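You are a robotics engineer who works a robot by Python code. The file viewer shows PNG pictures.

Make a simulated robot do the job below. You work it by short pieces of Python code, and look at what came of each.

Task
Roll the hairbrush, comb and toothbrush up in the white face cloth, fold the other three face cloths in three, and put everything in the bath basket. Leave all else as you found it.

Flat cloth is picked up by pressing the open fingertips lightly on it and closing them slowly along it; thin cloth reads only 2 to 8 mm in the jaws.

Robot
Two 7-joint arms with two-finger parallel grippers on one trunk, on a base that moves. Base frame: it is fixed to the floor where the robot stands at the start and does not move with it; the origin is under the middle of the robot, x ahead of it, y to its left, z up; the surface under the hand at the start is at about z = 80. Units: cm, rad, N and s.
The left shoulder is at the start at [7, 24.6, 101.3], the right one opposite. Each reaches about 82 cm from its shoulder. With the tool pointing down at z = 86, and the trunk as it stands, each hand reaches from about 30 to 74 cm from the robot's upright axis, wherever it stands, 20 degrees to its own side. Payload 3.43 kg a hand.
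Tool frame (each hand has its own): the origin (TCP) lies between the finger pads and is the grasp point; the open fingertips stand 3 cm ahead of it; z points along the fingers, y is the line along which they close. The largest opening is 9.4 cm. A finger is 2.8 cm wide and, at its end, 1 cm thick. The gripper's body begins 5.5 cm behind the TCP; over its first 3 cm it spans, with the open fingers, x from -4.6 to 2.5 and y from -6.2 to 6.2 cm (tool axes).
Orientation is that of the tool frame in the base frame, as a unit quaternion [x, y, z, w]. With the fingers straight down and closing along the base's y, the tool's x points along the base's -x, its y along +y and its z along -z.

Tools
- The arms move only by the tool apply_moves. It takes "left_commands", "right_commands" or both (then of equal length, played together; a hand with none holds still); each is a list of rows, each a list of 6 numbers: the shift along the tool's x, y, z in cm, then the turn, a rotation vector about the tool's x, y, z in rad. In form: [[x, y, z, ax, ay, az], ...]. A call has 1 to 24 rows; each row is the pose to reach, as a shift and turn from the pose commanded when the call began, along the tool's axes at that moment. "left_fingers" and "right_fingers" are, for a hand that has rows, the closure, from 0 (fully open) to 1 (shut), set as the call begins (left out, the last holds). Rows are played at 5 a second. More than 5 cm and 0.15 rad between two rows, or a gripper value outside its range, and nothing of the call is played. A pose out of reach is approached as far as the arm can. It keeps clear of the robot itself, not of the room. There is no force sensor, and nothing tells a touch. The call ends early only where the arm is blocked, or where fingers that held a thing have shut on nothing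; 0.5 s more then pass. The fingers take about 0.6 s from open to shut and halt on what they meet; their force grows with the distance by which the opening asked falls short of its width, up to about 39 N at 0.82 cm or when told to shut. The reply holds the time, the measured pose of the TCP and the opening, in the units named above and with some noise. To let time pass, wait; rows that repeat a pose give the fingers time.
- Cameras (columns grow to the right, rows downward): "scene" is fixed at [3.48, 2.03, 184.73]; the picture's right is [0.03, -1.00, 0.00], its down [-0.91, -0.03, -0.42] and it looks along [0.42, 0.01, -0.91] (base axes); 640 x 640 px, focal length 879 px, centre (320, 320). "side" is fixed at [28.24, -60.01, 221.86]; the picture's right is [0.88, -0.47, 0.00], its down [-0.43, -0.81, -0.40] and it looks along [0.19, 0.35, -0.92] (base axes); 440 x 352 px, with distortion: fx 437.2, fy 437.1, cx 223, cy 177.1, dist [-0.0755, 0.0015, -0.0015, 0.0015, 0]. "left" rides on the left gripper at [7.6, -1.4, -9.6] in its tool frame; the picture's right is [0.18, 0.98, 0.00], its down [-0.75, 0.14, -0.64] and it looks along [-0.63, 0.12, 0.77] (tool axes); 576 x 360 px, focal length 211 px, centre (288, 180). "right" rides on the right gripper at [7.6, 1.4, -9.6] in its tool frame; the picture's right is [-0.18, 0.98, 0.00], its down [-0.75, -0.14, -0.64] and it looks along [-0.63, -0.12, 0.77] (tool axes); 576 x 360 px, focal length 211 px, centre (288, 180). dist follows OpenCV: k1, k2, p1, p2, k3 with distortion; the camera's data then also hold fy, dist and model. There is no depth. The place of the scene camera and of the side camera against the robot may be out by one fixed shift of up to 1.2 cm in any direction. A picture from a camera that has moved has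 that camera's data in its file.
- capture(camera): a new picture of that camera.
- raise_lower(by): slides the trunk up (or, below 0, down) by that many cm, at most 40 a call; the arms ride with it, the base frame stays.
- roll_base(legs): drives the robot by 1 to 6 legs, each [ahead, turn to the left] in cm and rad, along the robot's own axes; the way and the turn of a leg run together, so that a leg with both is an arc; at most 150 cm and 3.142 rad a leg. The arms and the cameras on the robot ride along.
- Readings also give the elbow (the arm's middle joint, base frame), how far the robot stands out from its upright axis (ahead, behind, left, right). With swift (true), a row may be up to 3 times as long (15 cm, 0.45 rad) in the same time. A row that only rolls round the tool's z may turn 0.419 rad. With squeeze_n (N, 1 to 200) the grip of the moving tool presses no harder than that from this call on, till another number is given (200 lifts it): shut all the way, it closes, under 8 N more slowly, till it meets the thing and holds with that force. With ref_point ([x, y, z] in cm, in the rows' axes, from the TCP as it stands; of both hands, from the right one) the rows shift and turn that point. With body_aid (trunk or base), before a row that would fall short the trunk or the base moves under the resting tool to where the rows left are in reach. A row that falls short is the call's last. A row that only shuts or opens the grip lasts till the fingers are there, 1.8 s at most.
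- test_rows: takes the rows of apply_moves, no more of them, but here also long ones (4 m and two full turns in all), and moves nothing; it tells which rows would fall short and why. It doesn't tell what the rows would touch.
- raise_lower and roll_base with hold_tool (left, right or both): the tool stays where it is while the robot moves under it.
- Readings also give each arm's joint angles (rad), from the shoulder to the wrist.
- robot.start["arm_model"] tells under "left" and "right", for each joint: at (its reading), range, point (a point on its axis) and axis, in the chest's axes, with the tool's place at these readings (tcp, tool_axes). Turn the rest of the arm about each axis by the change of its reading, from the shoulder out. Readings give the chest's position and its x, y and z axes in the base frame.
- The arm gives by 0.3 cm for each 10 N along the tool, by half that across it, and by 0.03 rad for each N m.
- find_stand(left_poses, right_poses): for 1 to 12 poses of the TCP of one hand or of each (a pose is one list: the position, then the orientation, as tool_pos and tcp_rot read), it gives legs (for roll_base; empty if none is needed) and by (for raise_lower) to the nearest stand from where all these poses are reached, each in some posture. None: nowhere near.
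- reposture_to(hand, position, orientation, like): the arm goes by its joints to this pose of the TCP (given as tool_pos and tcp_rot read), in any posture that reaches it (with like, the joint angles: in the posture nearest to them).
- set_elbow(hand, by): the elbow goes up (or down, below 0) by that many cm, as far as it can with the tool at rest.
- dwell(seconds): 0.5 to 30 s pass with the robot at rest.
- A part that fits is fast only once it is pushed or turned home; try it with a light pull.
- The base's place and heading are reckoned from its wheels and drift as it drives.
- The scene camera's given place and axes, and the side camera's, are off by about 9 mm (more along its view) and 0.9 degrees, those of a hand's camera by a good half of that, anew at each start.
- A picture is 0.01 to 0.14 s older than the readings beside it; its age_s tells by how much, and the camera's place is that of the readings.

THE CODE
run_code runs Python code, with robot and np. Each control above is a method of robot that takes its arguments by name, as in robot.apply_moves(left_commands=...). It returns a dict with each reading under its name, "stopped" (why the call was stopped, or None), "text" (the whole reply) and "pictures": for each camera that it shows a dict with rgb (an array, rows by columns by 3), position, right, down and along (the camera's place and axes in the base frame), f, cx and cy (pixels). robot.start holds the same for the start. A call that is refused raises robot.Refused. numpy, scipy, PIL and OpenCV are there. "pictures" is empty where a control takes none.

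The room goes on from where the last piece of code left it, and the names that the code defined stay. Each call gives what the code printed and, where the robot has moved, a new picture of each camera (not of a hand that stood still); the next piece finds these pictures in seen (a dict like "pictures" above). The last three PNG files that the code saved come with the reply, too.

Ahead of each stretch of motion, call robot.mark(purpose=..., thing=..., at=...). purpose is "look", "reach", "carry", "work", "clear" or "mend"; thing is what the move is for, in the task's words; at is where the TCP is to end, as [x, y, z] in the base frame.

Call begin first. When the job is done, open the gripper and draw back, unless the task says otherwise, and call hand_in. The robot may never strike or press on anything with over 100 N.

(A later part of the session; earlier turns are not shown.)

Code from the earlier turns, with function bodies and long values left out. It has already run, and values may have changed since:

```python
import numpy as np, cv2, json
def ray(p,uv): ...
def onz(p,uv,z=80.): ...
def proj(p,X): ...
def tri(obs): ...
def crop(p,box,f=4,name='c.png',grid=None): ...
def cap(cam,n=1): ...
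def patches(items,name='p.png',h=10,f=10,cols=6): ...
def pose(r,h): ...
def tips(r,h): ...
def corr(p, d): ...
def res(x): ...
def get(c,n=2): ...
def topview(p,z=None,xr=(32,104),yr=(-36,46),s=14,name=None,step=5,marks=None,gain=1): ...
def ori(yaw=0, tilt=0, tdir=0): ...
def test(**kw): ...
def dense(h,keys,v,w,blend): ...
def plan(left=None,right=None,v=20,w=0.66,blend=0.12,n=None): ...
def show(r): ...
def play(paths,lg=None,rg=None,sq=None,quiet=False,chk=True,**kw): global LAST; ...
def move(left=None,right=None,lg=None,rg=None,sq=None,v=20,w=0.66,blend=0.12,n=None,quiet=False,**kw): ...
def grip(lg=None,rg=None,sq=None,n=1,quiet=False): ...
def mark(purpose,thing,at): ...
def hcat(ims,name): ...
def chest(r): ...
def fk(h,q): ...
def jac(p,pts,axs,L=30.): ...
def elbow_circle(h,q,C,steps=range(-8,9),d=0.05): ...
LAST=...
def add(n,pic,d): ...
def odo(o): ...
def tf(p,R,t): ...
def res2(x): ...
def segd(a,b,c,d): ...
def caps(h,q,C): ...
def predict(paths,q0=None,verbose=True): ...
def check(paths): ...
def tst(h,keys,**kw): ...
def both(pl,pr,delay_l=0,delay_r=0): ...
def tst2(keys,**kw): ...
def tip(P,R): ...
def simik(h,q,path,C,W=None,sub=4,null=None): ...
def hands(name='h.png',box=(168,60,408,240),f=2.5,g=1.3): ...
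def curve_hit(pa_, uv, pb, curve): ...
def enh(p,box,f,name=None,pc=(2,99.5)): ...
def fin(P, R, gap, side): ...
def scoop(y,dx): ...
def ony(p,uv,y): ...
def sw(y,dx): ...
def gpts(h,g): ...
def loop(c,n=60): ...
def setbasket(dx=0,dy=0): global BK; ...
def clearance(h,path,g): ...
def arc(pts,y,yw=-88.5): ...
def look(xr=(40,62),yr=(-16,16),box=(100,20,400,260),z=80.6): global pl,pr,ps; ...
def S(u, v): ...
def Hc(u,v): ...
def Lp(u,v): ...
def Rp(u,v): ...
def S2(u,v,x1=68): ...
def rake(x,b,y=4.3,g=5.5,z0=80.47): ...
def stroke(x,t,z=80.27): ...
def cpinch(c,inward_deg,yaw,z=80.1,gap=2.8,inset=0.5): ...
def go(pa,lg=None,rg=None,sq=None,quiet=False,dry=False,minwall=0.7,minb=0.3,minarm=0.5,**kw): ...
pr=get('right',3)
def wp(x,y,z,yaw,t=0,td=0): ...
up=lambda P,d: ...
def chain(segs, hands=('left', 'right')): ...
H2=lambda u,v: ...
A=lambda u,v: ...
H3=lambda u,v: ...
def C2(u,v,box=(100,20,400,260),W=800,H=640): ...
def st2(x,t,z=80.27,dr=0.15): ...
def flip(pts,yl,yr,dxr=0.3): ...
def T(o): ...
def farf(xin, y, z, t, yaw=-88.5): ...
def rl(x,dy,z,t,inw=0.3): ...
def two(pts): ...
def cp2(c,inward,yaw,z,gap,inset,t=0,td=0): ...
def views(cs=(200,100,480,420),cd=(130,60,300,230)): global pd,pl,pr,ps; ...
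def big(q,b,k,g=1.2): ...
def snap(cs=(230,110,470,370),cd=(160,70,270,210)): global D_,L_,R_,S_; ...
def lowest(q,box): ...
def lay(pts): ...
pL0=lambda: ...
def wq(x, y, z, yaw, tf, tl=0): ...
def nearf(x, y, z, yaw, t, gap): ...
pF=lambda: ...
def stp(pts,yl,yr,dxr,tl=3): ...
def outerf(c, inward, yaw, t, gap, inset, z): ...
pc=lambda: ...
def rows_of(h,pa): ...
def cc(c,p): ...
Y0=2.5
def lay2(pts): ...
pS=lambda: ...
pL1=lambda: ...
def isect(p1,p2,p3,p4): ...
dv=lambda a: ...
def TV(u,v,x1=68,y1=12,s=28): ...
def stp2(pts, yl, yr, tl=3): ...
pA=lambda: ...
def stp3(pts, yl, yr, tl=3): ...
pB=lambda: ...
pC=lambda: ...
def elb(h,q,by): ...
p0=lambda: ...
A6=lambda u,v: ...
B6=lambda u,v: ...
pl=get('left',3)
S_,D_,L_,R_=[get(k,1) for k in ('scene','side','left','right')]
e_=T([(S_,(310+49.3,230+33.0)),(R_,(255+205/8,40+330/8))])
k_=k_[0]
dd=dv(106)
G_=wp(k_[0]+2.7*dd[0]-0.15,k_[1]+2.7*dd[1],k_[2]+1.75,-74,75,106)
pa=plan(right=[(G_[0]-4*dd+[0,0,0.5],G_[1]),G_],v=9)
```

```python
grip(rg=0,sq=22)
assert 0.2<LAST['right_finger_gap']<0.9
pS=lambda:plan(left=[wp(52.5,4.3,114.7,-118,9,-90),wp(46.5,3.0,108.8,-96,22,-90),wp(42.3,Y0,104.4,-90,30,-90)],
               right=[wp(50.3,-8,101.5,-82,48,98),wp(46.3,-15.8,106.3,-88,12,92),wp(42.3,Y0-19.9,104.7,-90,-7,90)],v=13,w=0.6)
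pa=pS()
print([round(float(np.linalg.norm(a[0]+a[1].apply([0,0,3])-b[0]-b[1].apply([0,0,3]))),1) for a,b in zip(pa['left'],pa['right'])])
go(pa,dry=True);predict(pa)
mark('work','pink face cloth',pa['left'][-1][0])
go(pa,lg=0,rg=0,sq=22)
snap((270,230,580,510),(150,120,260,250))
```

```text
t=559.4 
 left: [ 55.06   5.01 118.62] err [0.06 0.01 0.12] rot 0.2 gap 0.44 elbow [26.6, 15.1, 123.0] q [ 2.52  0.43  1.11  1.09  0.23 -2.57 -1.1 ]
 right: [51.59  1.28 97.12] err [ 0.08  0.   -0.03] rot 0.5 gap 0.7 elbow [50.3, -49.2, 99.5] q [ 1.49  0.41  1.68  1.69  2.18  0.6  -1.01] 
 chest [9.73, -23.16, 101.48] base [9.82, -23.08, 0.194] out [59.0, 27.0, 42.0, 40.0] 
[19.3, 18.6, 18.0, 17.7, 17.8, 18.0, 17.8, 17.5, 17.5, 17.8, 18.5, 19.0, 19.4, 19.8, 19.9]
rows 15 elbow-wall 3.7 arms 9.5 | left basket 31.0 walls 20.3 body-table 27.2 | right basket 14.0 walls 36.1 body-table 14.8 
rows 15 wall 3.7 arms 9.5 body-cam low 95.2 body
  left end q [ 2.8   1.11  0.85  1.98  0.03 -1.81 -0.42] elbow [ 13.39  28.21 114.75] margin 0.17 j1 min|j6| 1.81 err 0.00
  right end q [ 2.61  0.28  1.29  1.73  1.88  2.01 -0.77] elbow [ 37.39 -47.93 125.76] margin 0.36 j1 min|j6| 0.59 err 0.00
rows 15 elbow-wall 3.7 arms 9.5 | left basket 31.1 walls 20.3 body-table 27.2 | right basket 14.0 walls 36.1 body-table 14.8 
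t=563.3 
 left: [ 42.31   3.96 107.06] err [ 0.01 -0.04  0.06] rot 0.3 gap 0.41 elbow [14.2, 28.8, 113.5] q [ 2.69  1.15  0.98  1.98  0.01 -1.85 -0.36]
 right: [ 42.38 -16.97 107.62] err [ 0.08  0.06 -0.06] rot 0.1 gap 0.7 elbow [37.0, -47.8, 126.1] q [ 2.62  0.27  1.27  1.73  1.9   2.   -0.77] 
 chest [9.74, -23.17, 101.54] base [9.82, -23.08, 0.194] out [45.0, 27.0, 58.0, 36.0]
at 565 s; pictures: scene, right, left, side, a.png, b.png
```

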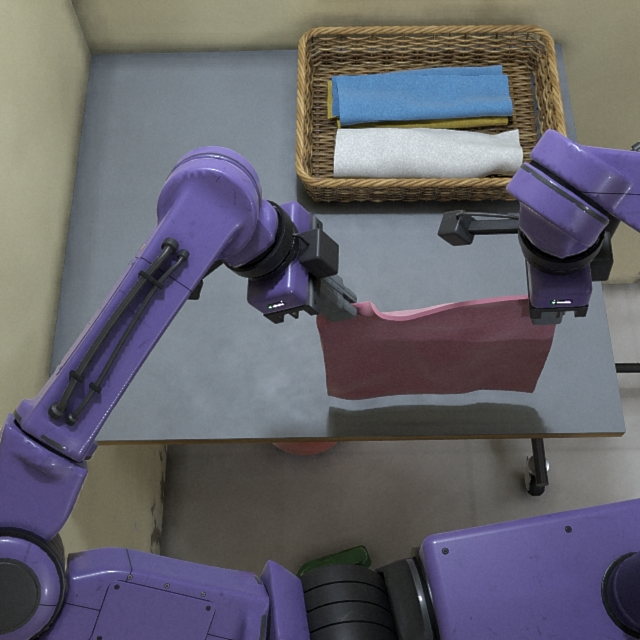

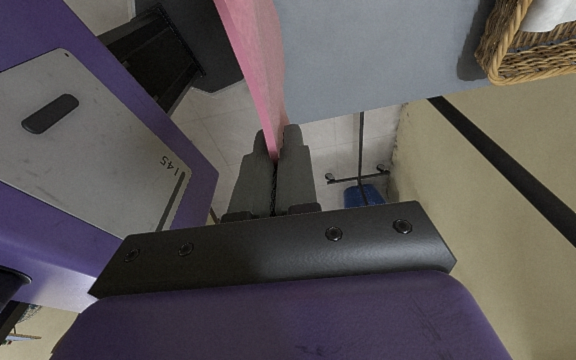

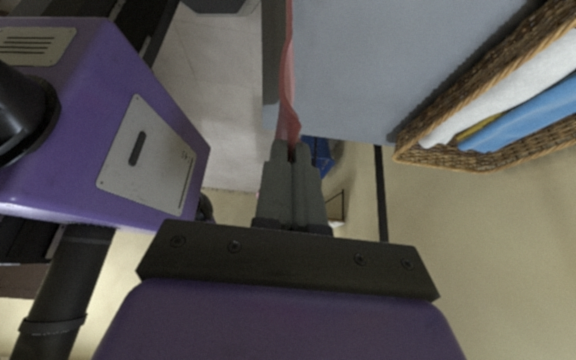

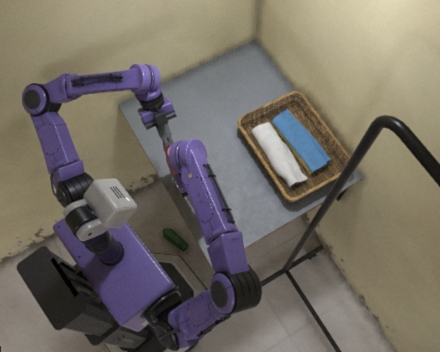

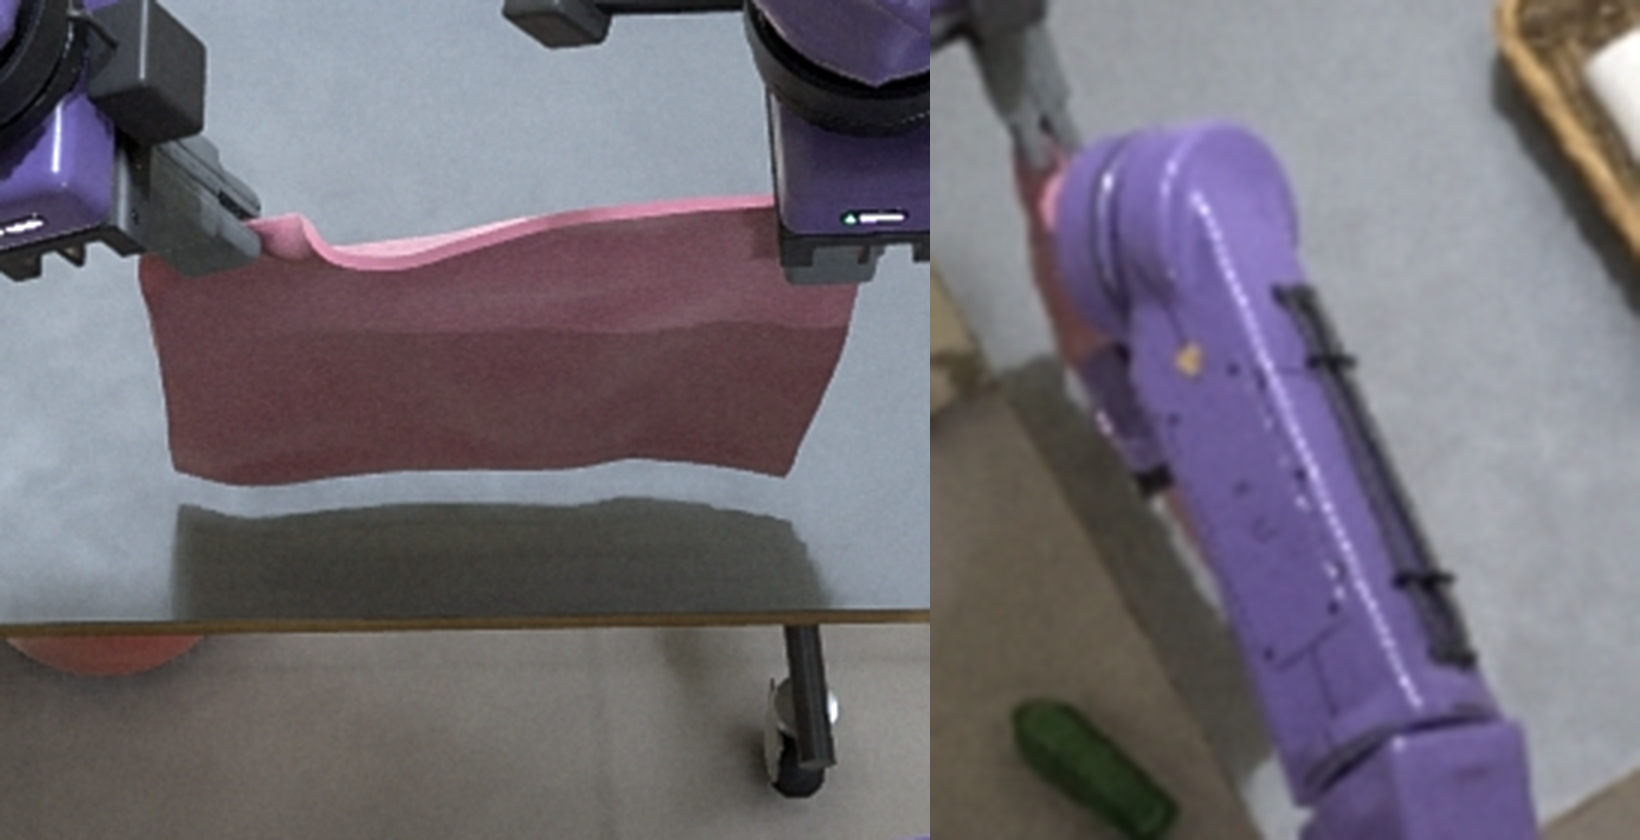

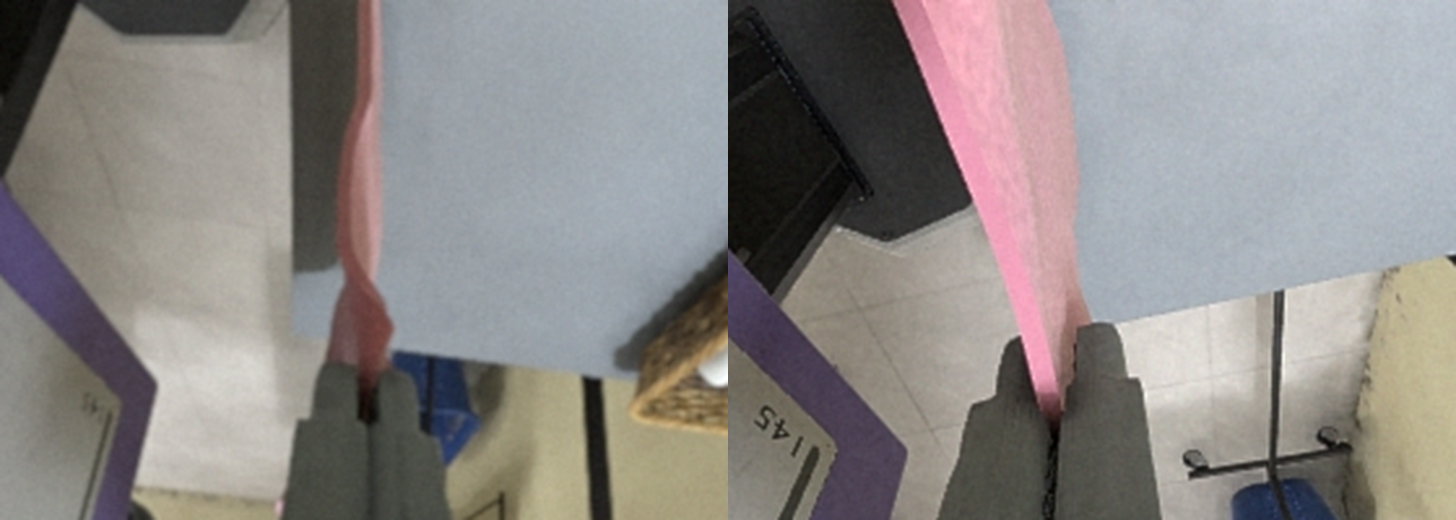

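```python
pa=plan(*lay2([(43.0,102.5,-89,30,-7,19.9),(46.4,100.3,-85,27,-8,19.9),(50.2,97.4,-80,23,-8,19.9),(54.2,93.8,-75,19,-8,19.95),(58,89.7,-71,15,-8,20.0),(61.5,86.2,-67,11,-8,20.1),(63,84.8,-65,10,-8,20.1)]),v=13)
mark('work','pink face cloth',pa['left'][-1][0])
go(pa)
look((36,70),(-25,10))
```

```text
rows 14 elbow-wall 3.1 arms 4.9 | left basket 4.3 walls 20.3 body-table 8.1 | right basket 4.9 walls 31.2 body-table 8.6 
t=568.3 
 left: [63.03  3.07 87.57] err [0.03 0.05 0.12] rot 0.1 gap 0.41 elbow [32.6, 18.1, 114.3] q [ 2.14  0.48  0.84  1.4  -0.39 -1.43 -0.34]
 right: [ 63.   -17.14  87.65] err [-0.    0.04 -0.12] rot 0.4 gap 0.7 elbow [46.8, -42.4, 115.3] q [ 2.13  0.14  0.94  1.36  1.71  1.65 -0.94] 
 chest [9.73, -23.14, 101.48] base [9.82, -23.08, 0.194] out [64.0, 27.0, 44.0, 34.0]
at 573 s; pictures: scene, right, left, side, b.png, c.png
```

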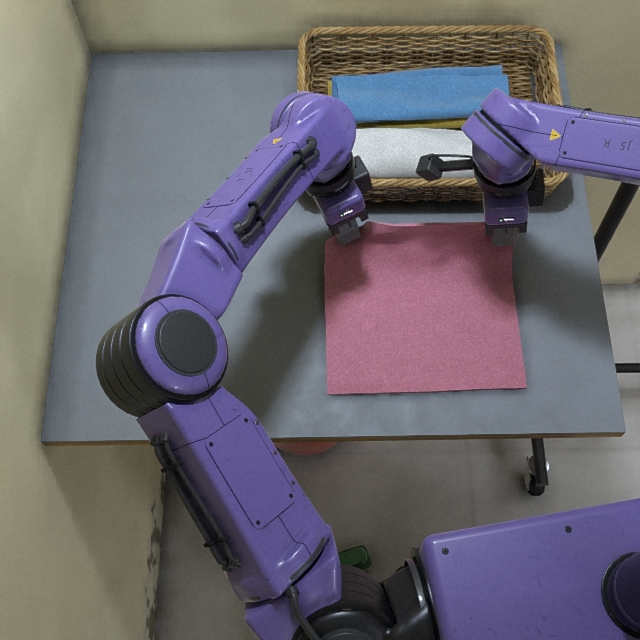

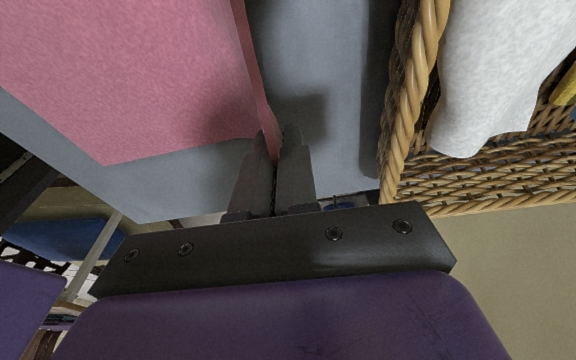

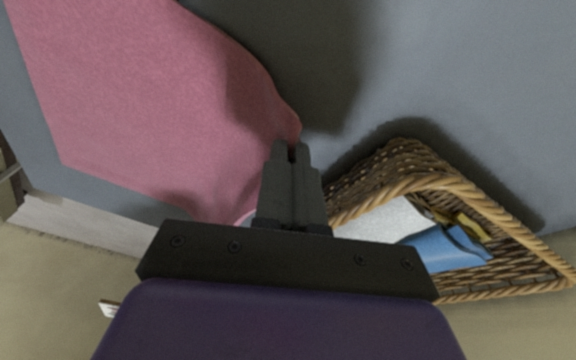

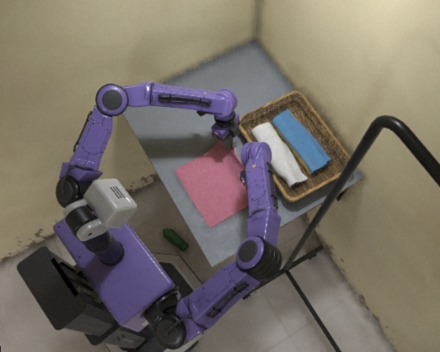

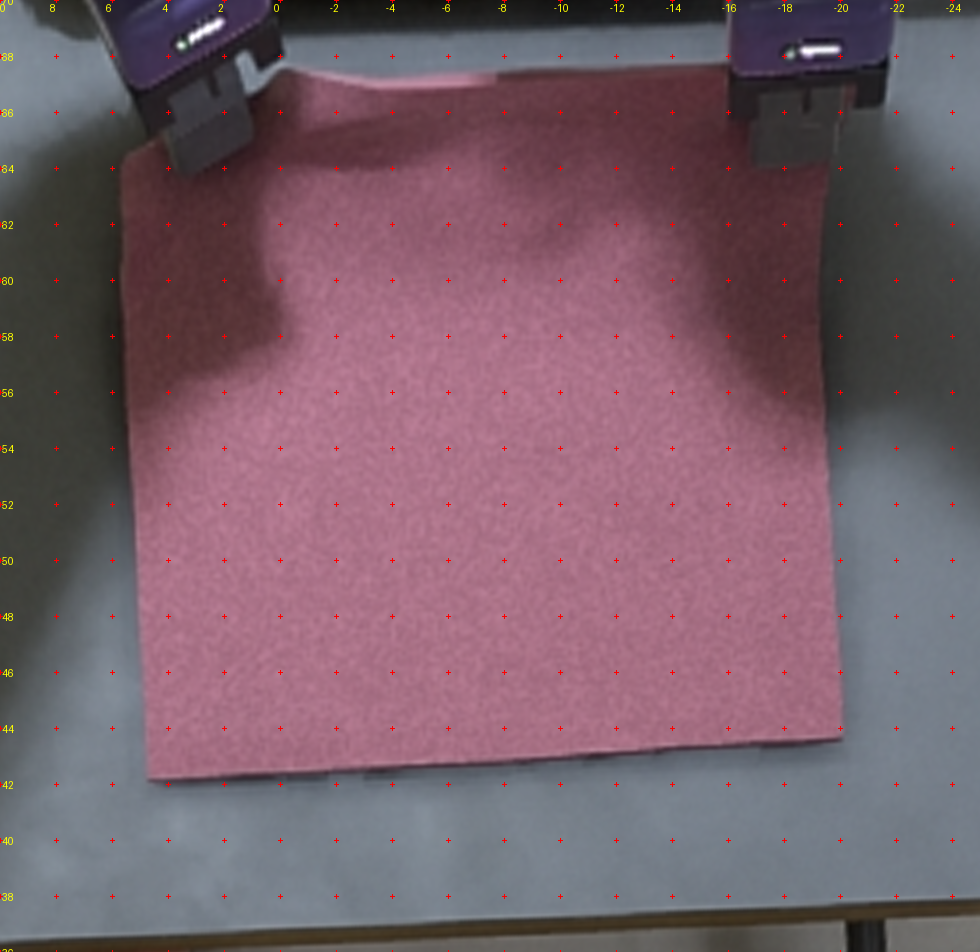

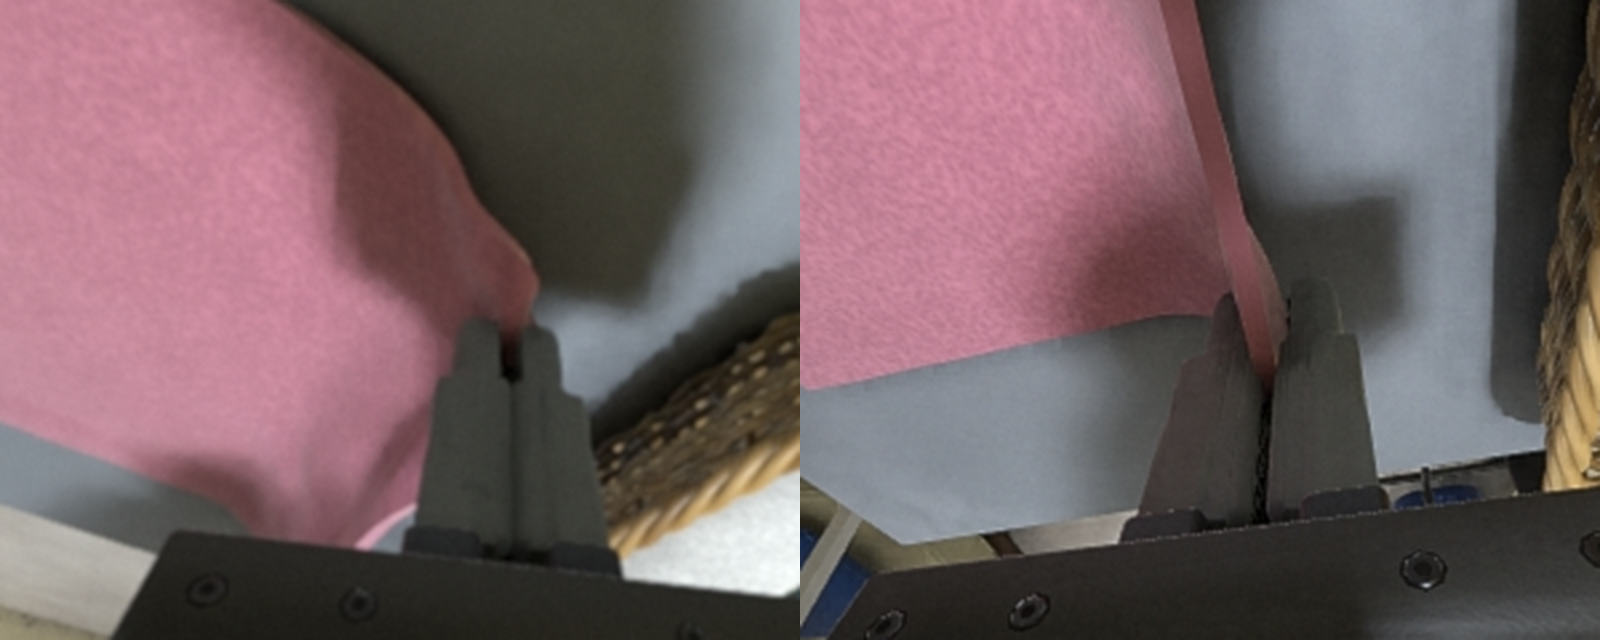

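```python
L=[wq(60.9,2.35,85.6,-81,6,-14),wq(57.7,2.1,85.1,-100,16,-13),wq(55.2,1.85,83.4,-115,26,-8),wq(54.1,1.75,82.4,-122,30,-5)]
R=[wq(61.4,-17.7,85.5,-89,6,-8),wq(58.7,-17.95,84.9,-88,16,-8),wq(56.7,-18.1,83.2,-87,26,-8),wq(55.8,-18.2,82.2,-87,30,-8)]
pa=plan(L,R,v=9,w=0.6)
mark('work','pink face cloth',pa['left'][-1][0])
go(pa)
look((40,66),(-24,11))
```

```text
rows 13 elbow-wall 5.1 arms 2.7 | left basket 4.5 walls 24.9 body-table 4.8 | right basket 5.1 walls 31.6 body-table 4.5 
t=577.0 
 left: [52.67  2.04 85.05] err [0.07 0.04 0.06] rot 0.2 gap 0.41 elbow [22.0, 27.2, 112.6] q [ 2.32  0.95  0.79  2.29 -1.55 -1.01 -0.67]
 right: [ 54.3 -17.8  84.7] err [-0.    0.   -0.07] rot 0.4 gap 0.7 elbow [43.1, -42.5, 120.6] q [ 2.35  0.11  0.93  2.01  1.28  1.34 -0.09] 
 chest [9.73, -23.15, 101.44] base [9.82, -23.08, 0.194] out [50.0, 27.0, 54.0, 33.0]
at 581 s; pictures: scene, right, left, side, b.png, c.png
```

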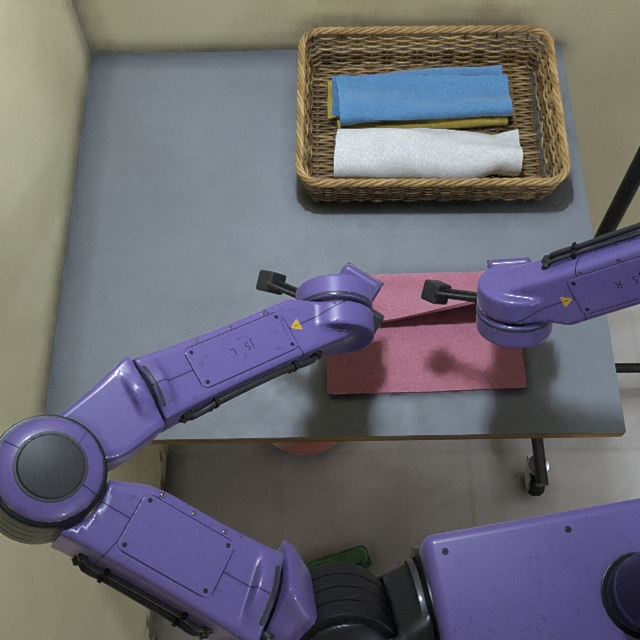

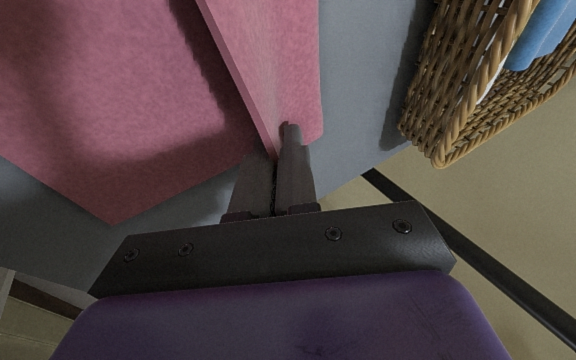

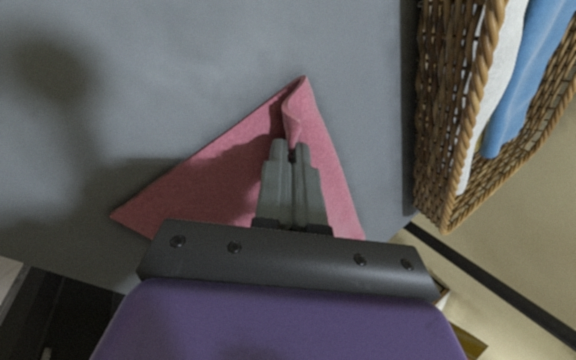

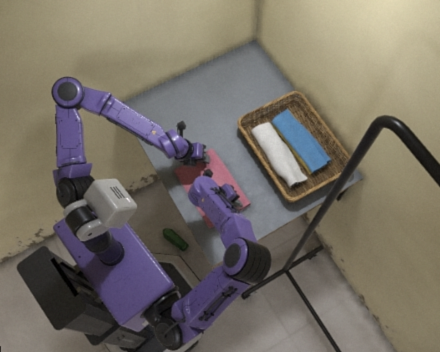

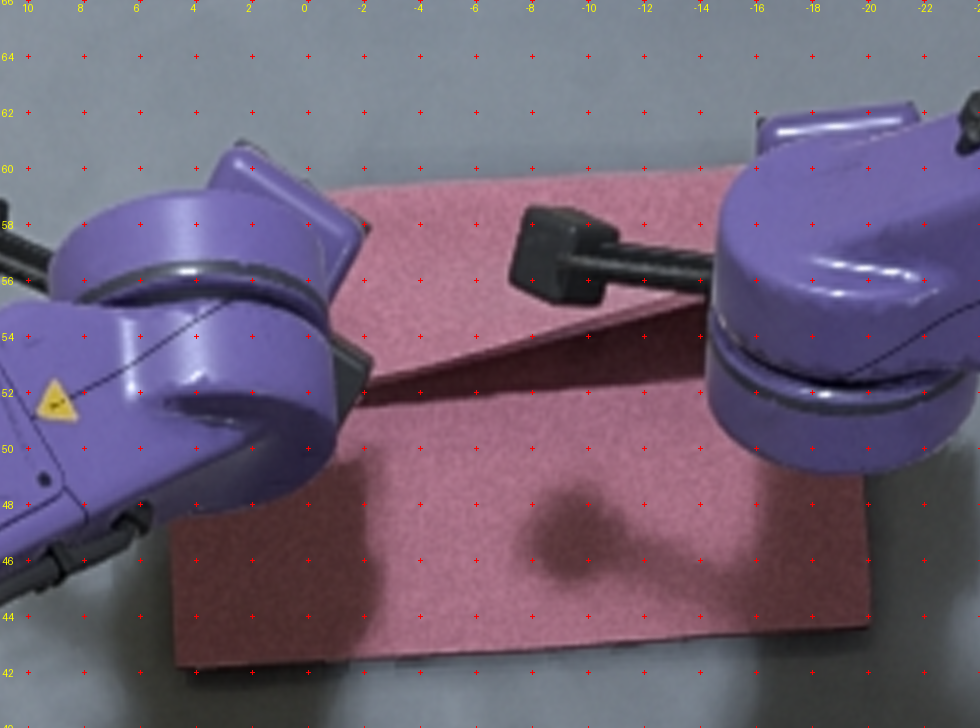

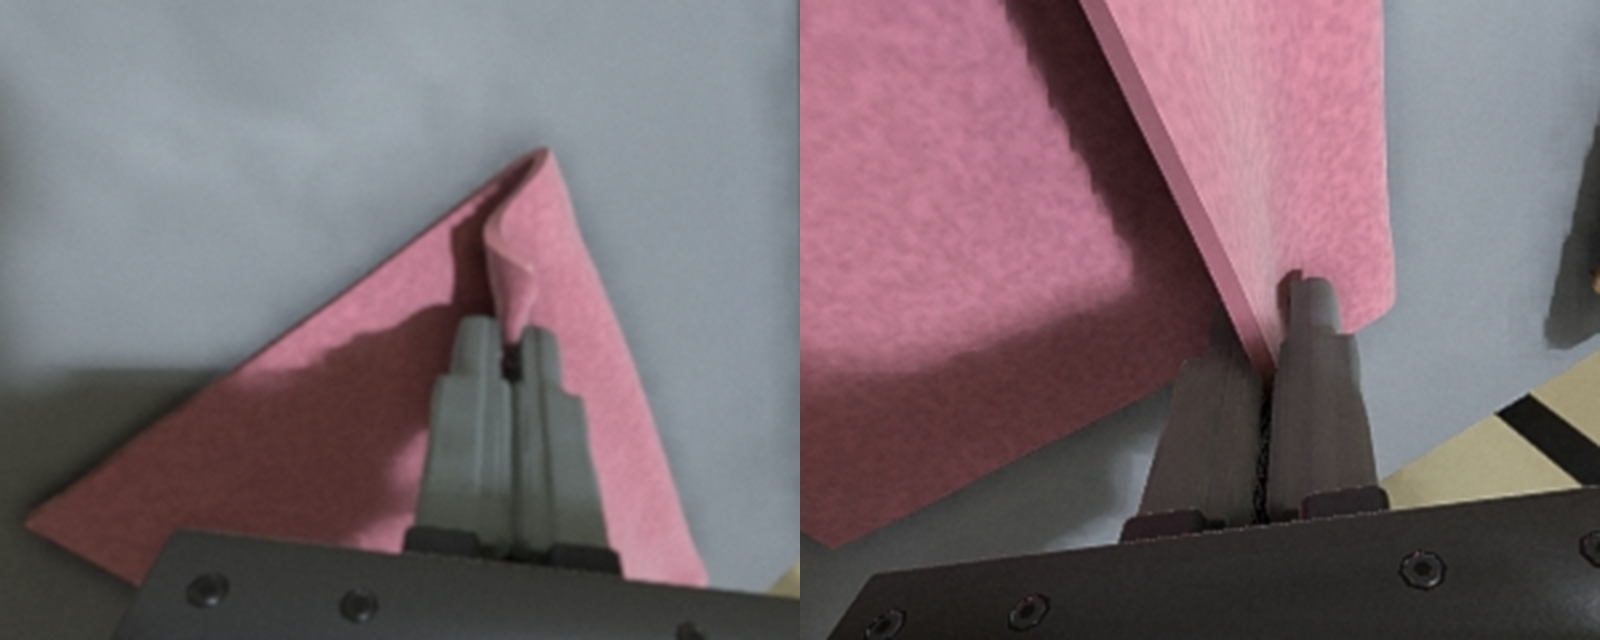

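```python
cL=np.array([42.25,4.75]);cR=np.array([43.65,-20.05])
PL=cp2(cL,-42,-132,80.07,3.8,0.9);PR=cp2(cR,48,-42,80.02,3.8,0.9)
p0=lambda:plan(left=[wq(53.4,2.05,82.8,-122,27,-5)],right=[wq(55.0,-18.35,82.6,-85,28,-6)],n=2)
p1=lambda:plan(left=[wq(51.5,3.1,84.3,-124,21,-4),wq(47.8,3.3,85,-128,10,-2),up(PL,2.5)],right=[wq(53.0,-18.7,84.3,-78,22,-4),wq(49.0,-18.4,85,-58,10,0),up(PR,2.5)],v=14)
go(chain([p0,p1,lambda:plan([PL],[PR])]),lg=3.8,rg=3.8,dry=True)
mark('clear','pink face cloth',[50.4,3.3,87])
go(p0(),lg=2.4,rg=2.4,quiet=True)
mark('reach','pink face cloth',PL[0])
go(p1(),lg=3.8,rg=3.8)
look((40,66),(-24,11))
```

```text
rows 14 elbow-wall 4.9 arms 3.2 | left basket 13.1 walls 26.5 body-table 4.1 | right basket 12.1 walls 42.6 body-table 4.1 
rows 2 elbow-wall 5.0 arms 3.2 | left basket 13.6 walls 27.1 body-table 4.7 | right basket 12.7 walls 43.2 body-table 4.4 
rows 9 elbow-wall 5.0 arms 3.9 | left basket 13.6 walls 26.5 body-table 5.0 | right basket 12.7 walls 43.3 body-table 4.9 
t=589.7 
 left: [44.31  2.89 85.63] err [-0.02  0.01  0.06] rot 0.3 gap 3.81 elbow [22.1, 25.8, 115.2] q [ 2.42  0.88  0.78  2.24 -0.79 -1.44 -0.99]
 right: [ 45.51 -18.01  85.46] err [-0.01 -0.04 -0.06] rot 0.2 gap 3.81 elbow [45.7, -49.0, 117.4] q [ 2.22  0.36  1.1   2.08  1.67  1.34 -1.13] 
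 chest [9.71, -23.16, 101.48] base [9.82, -23.08, 0.194] out [47.0, 27.0, 53.0, 39.0]
at 590 s; pictures: scene, right, left, side, b.png, c.png
```

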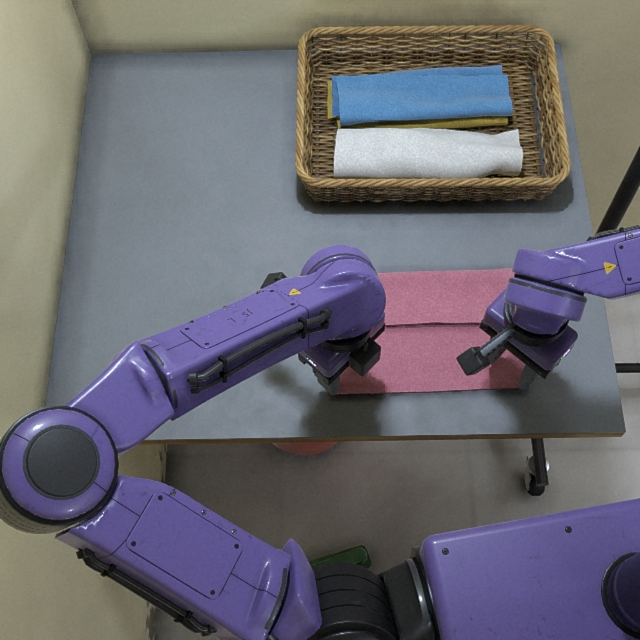

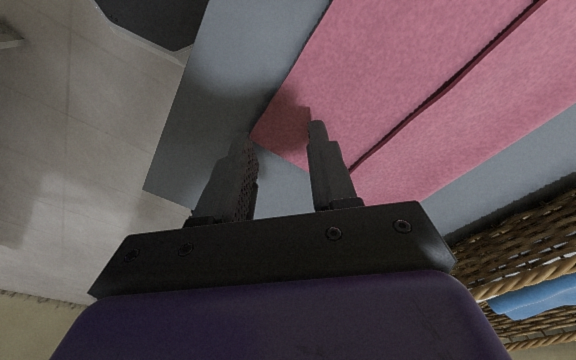

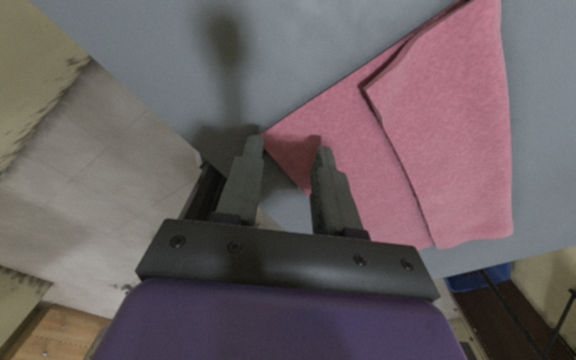

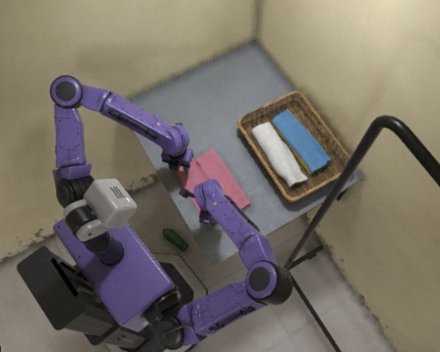

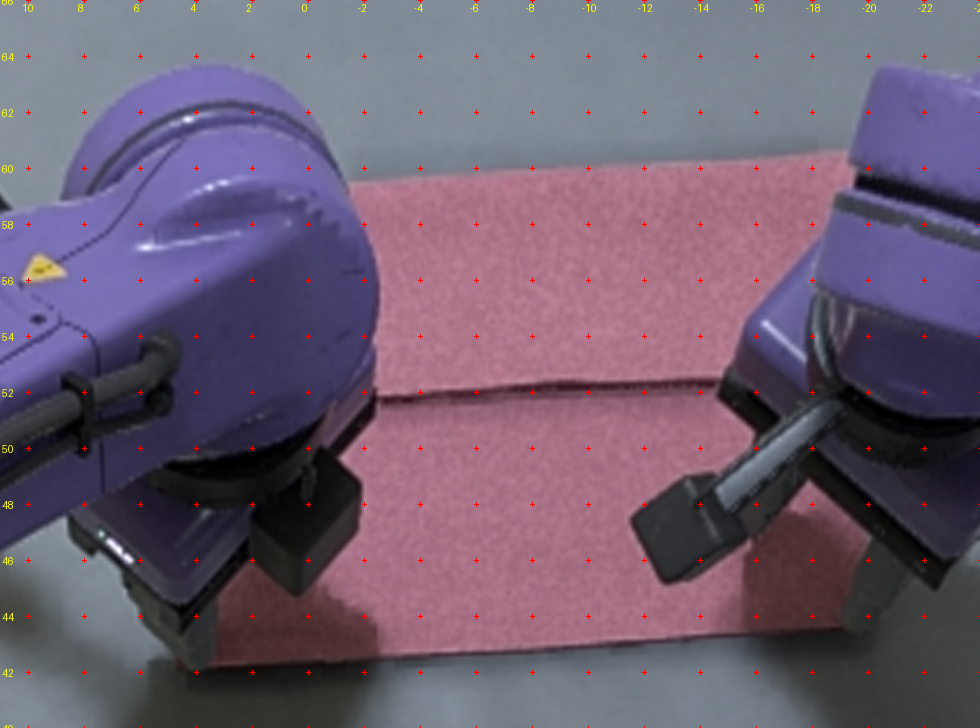

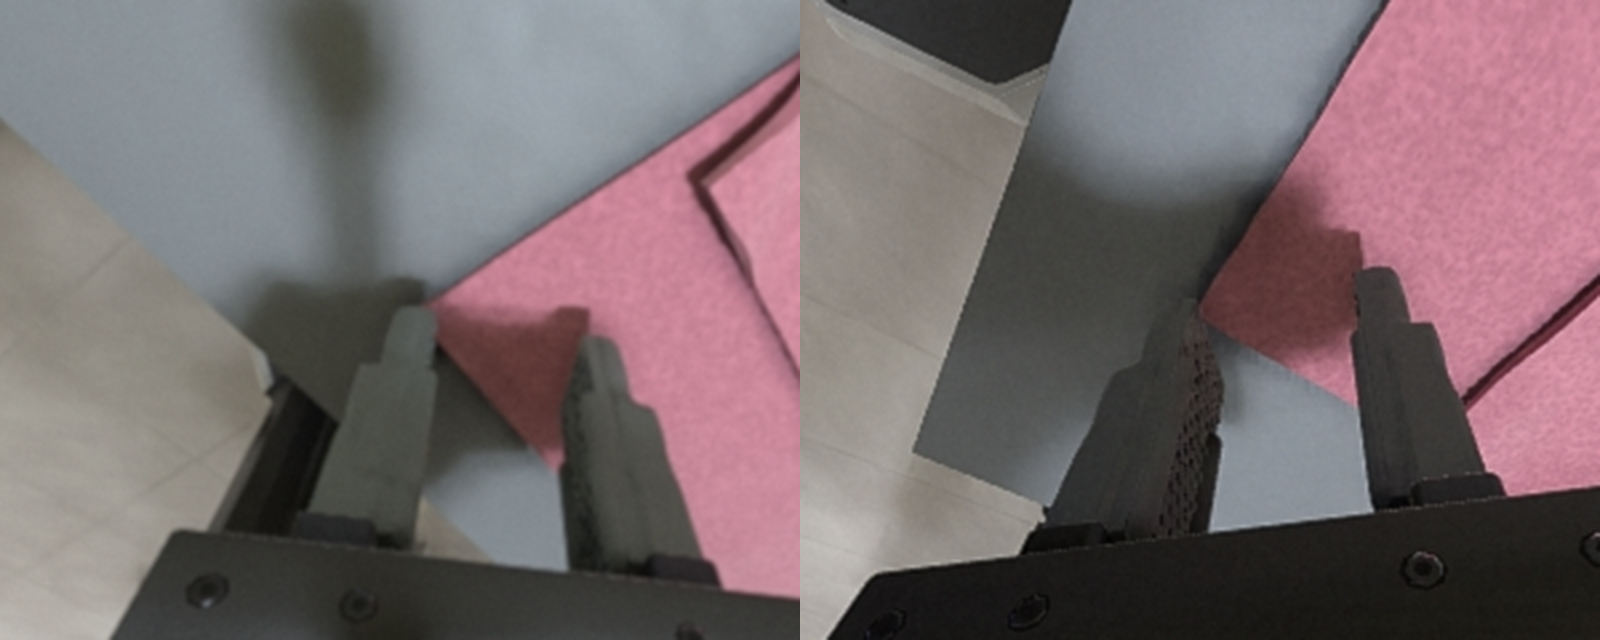

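```python
z=80.33
a_=isect(onz(pl,C2(790,60),z),onz(pl,C2(434,302),z),onz(pl,C2(556,473),z),onz(pl,C2(440,346),z))
b_=isect(onz(pr,C2(590,0),z),onz(pr,C2(408,298),z),onz(pr,C2(555,407),z),onz(pr,C2(410,325),z))
print(a_,b_)
print('flap L',[onz(pl,uv,80.7).round(2) for uv in ((363,88),(382,125),(410,190),(436,247),(410,42))],'fold',[onz(pl,uv,80.8).round(2) for uv in ((501,5),(509,120),(513,230))])
pd=get('side',3)
hcat([big(pl,(340,0,520,150),5,1.3),big(pd,(170,135,230,185),15,1.3)],'a.png')
```

```text
[42.27  4.78] [ 43.86 -20.14]
flap L [array([50.99,  4.16, 80.7 ]), array([51.33,  0.82, 80.7 ]), array([51.75, -7.25, 80.7 ]), array([ 52.5 , -19.03,  80.7 ]), array([54.24,  5.24, 80.7 ])] fold [array([58.74,  4.46, 80.8 ]), array([59.41, -3.62, 80.8 ]), array([ 60.41, -19.66,  80.8 ])]
at 590 s; pictures: a.png
```

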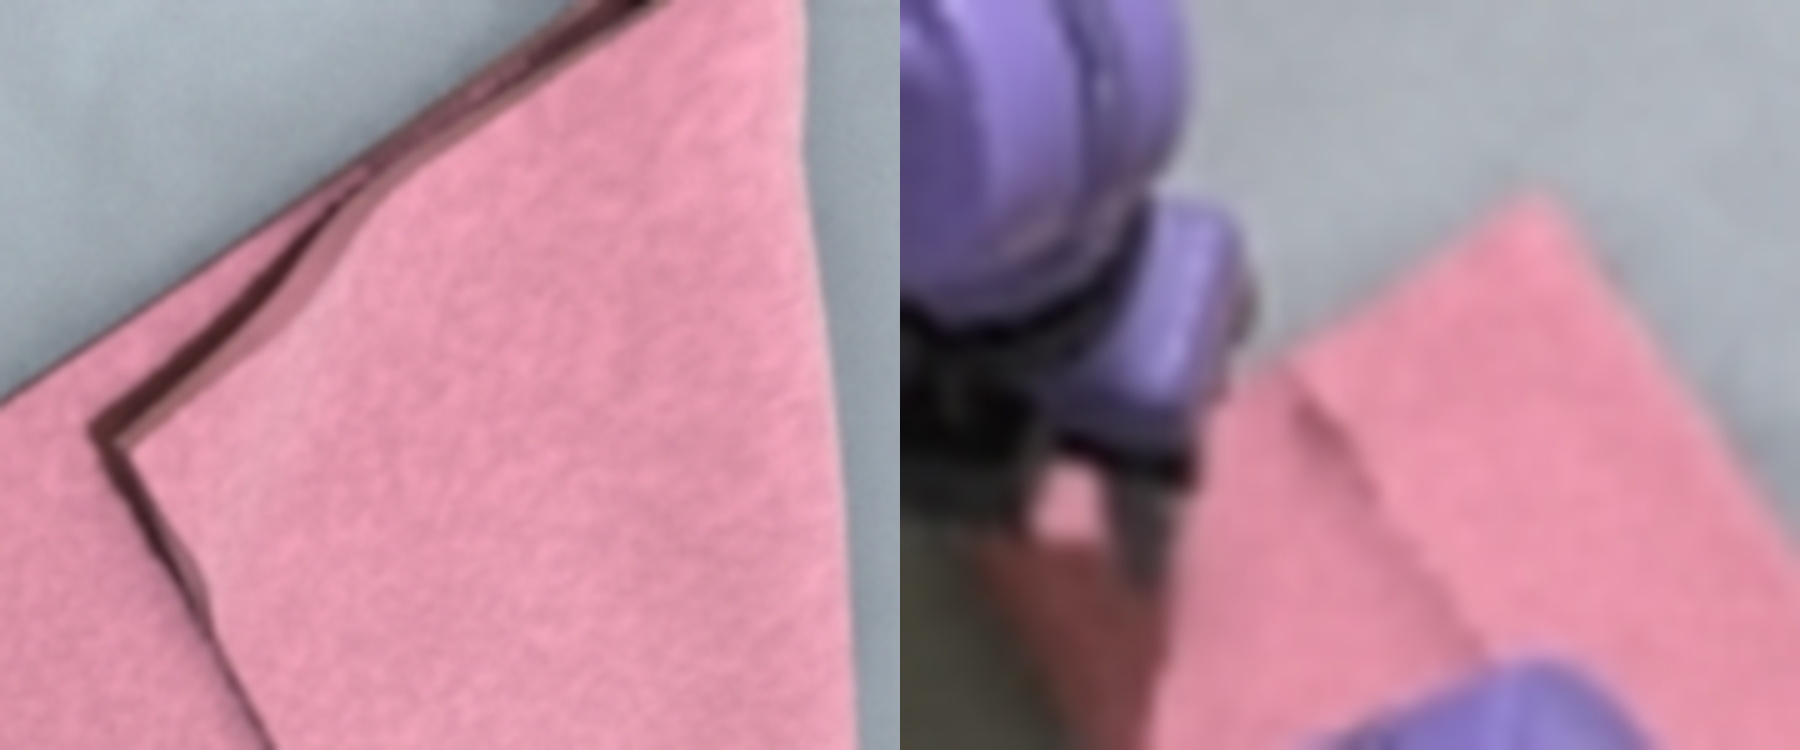

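```python
cL=np.array([42.27,4.77]);cR=np.array([43.78,-20.1])
PL=cp2(cL,-42,-132,80.06,3.8,0.95);PR=cp2(cR,48,-42,80.02,3.8,0.9)
go(plan(left=[PL],right=[PR],v=8),quiet=True)
mark('work','pink face cloth',PL[0]+1.2*dv(-42))
go(plan(left=[(PL[0]+1.2*dv(-42),PL[1])],right=[(PR[0]+1.2*dv(48),PR[1])],n=10),lg=0,rg=0,sq=7)
look((40,66),(-24,11))
```

```text
rows 4 elbow-wall 6.4 arms 6.9 | left basket 19.5 walls 28.0 body-table 4.1 | right basket 17.2 walls 47.6 body-table 4.1 
rows 10 elbow-wall 6.6 arms 5.5 | left basket 18.6 walls 28.1 body-table 4.1 | right basket 16.4 walls 46.8 body-table 4.1 
t=593.4 
 left: [45.24  1.98 83.35] err [-0.04 -0.08  0.29] rot 0.5 gap 0.52 elbow [24.2, 24.9, 114.9] q [ 2.35  0.81  0.78  2.21 -0.86 -1.36 -0.99]
 right: [ 46.36 -17.12  83.26] err [-0.1   0.01  0.24] rot 0.2 gap 0.74 elbow [46.3, -47.5, 116.5] q [ 2.18  0.32  1.06  2.03  1.66  1.28 -1.11] 
 chest [9.62, -23.21, 101.45] base [9.82, -23.08, 0.194] out [48.0, 27.0, 52.0, 38.0]
at 593 s; pictures: scene, right, left, side, b.png, c.png
```

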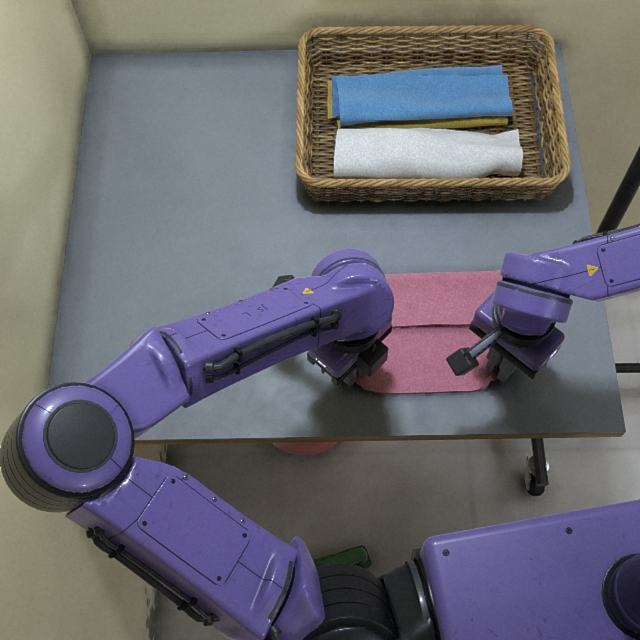

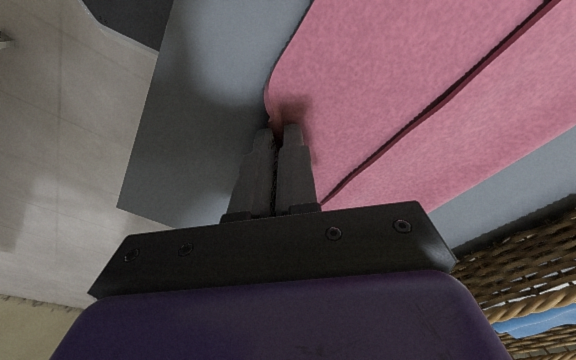

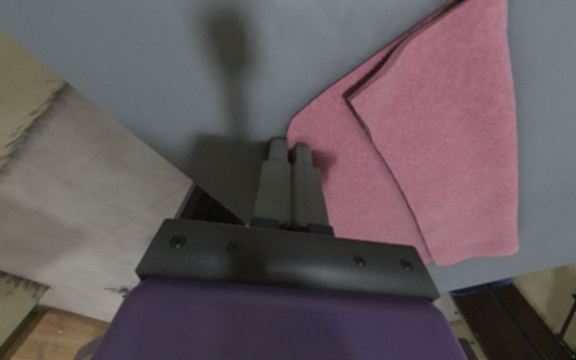

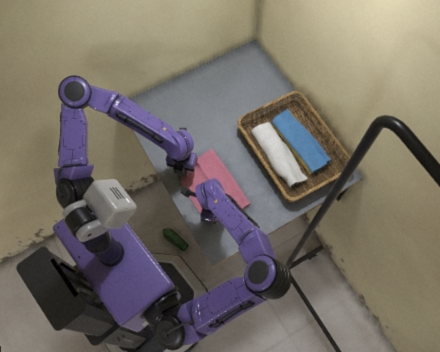

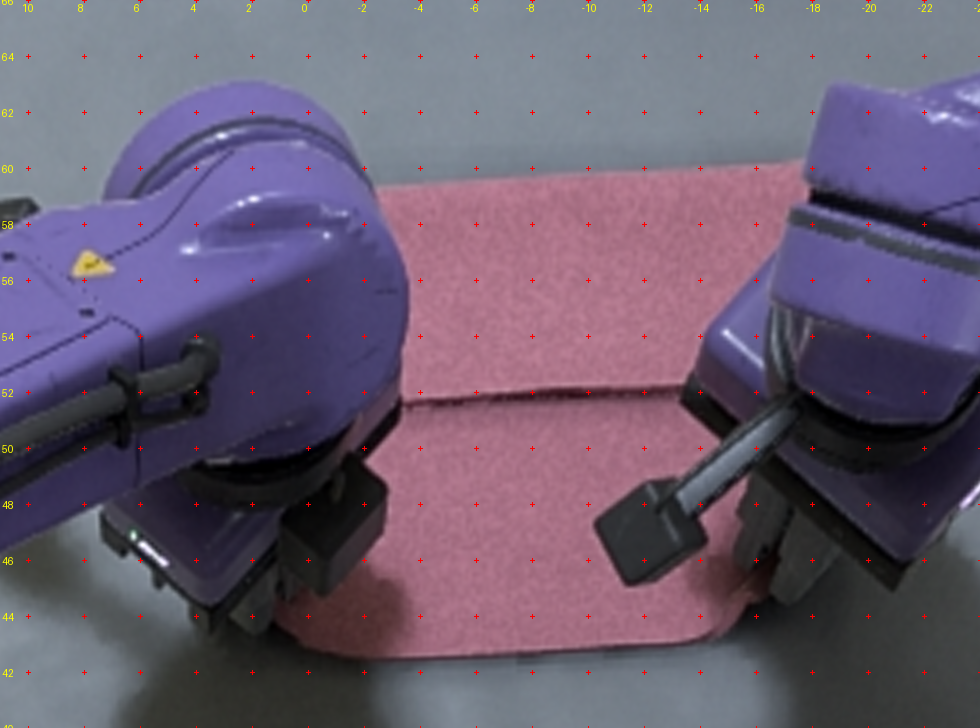

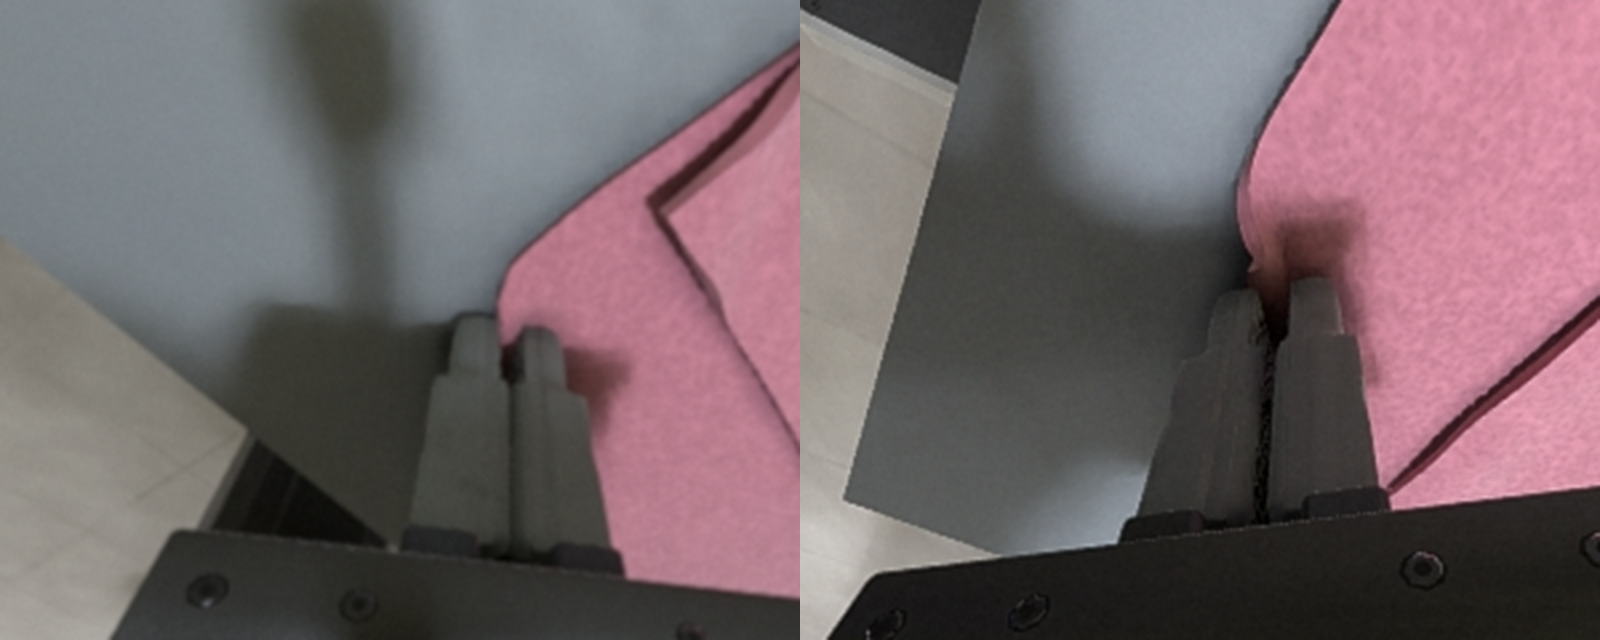

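```python
pts=[(45.4,46.5,81.4,0,0,4),(46.6,47.8,84.2,13,0,12),(49.3,50.5,85.8,30,-3,17),(52.4,53.6,85.6,48,-9,17),(54.5,55.7,84.3,63,-16,13),(55.7,56.9,82.9,74,-22,9)]
FL=[wq(xl,2.06+0.06*(xl-45.3),z,-129+dy,tf,-tl) for xl,xr_,z,dy,tf,tl in pts]
FR=[wq(xr_,-17.15+0.053*(xr_-46.4),z,-44-dy,tf,tl) for xl,xr_,z,dy,tf,tl in pts]
mark('work','pink face cloth',FL[-1][0])
go(plan(FL,FR,v=9,w=0.6),lg=0,rg=0,sq=20)
look((44,68),(-24,11))
```

```text
rows 16 elbow-wall 5.5 arms 6.0 | left basket 4.4 walls 23.8 body-table 4.5 | right basket 4.8 walls 29.3 body-table 4.5 
t=597.1 
 left: [56.83  3.18 85.77] err [0.01 0.04 0.12] rot 0.4 gap 0.37 elbow [33.9, 14.6, 115.8] q [ 2.19  0.33  0.61  1.36  0.04 -1.73 -0.16]
 right: [ 57.98 -17.09  85.61] err [-0.04 -0.04 -0.04] rot 0.4 gap 0.22 elbow [48.7, -48.0, 111.5] q [ 1.99  0.35  1.04  1.45  1.98  1.58 -0.54] 
 chest [9.71, -23.15, 101.43] base [9.82, -23.08, 0.194] out [65.0, 27.0, 40.0, 40.0]
at 597 s; pictures: scene, right, left, side, b.png, c.png
```

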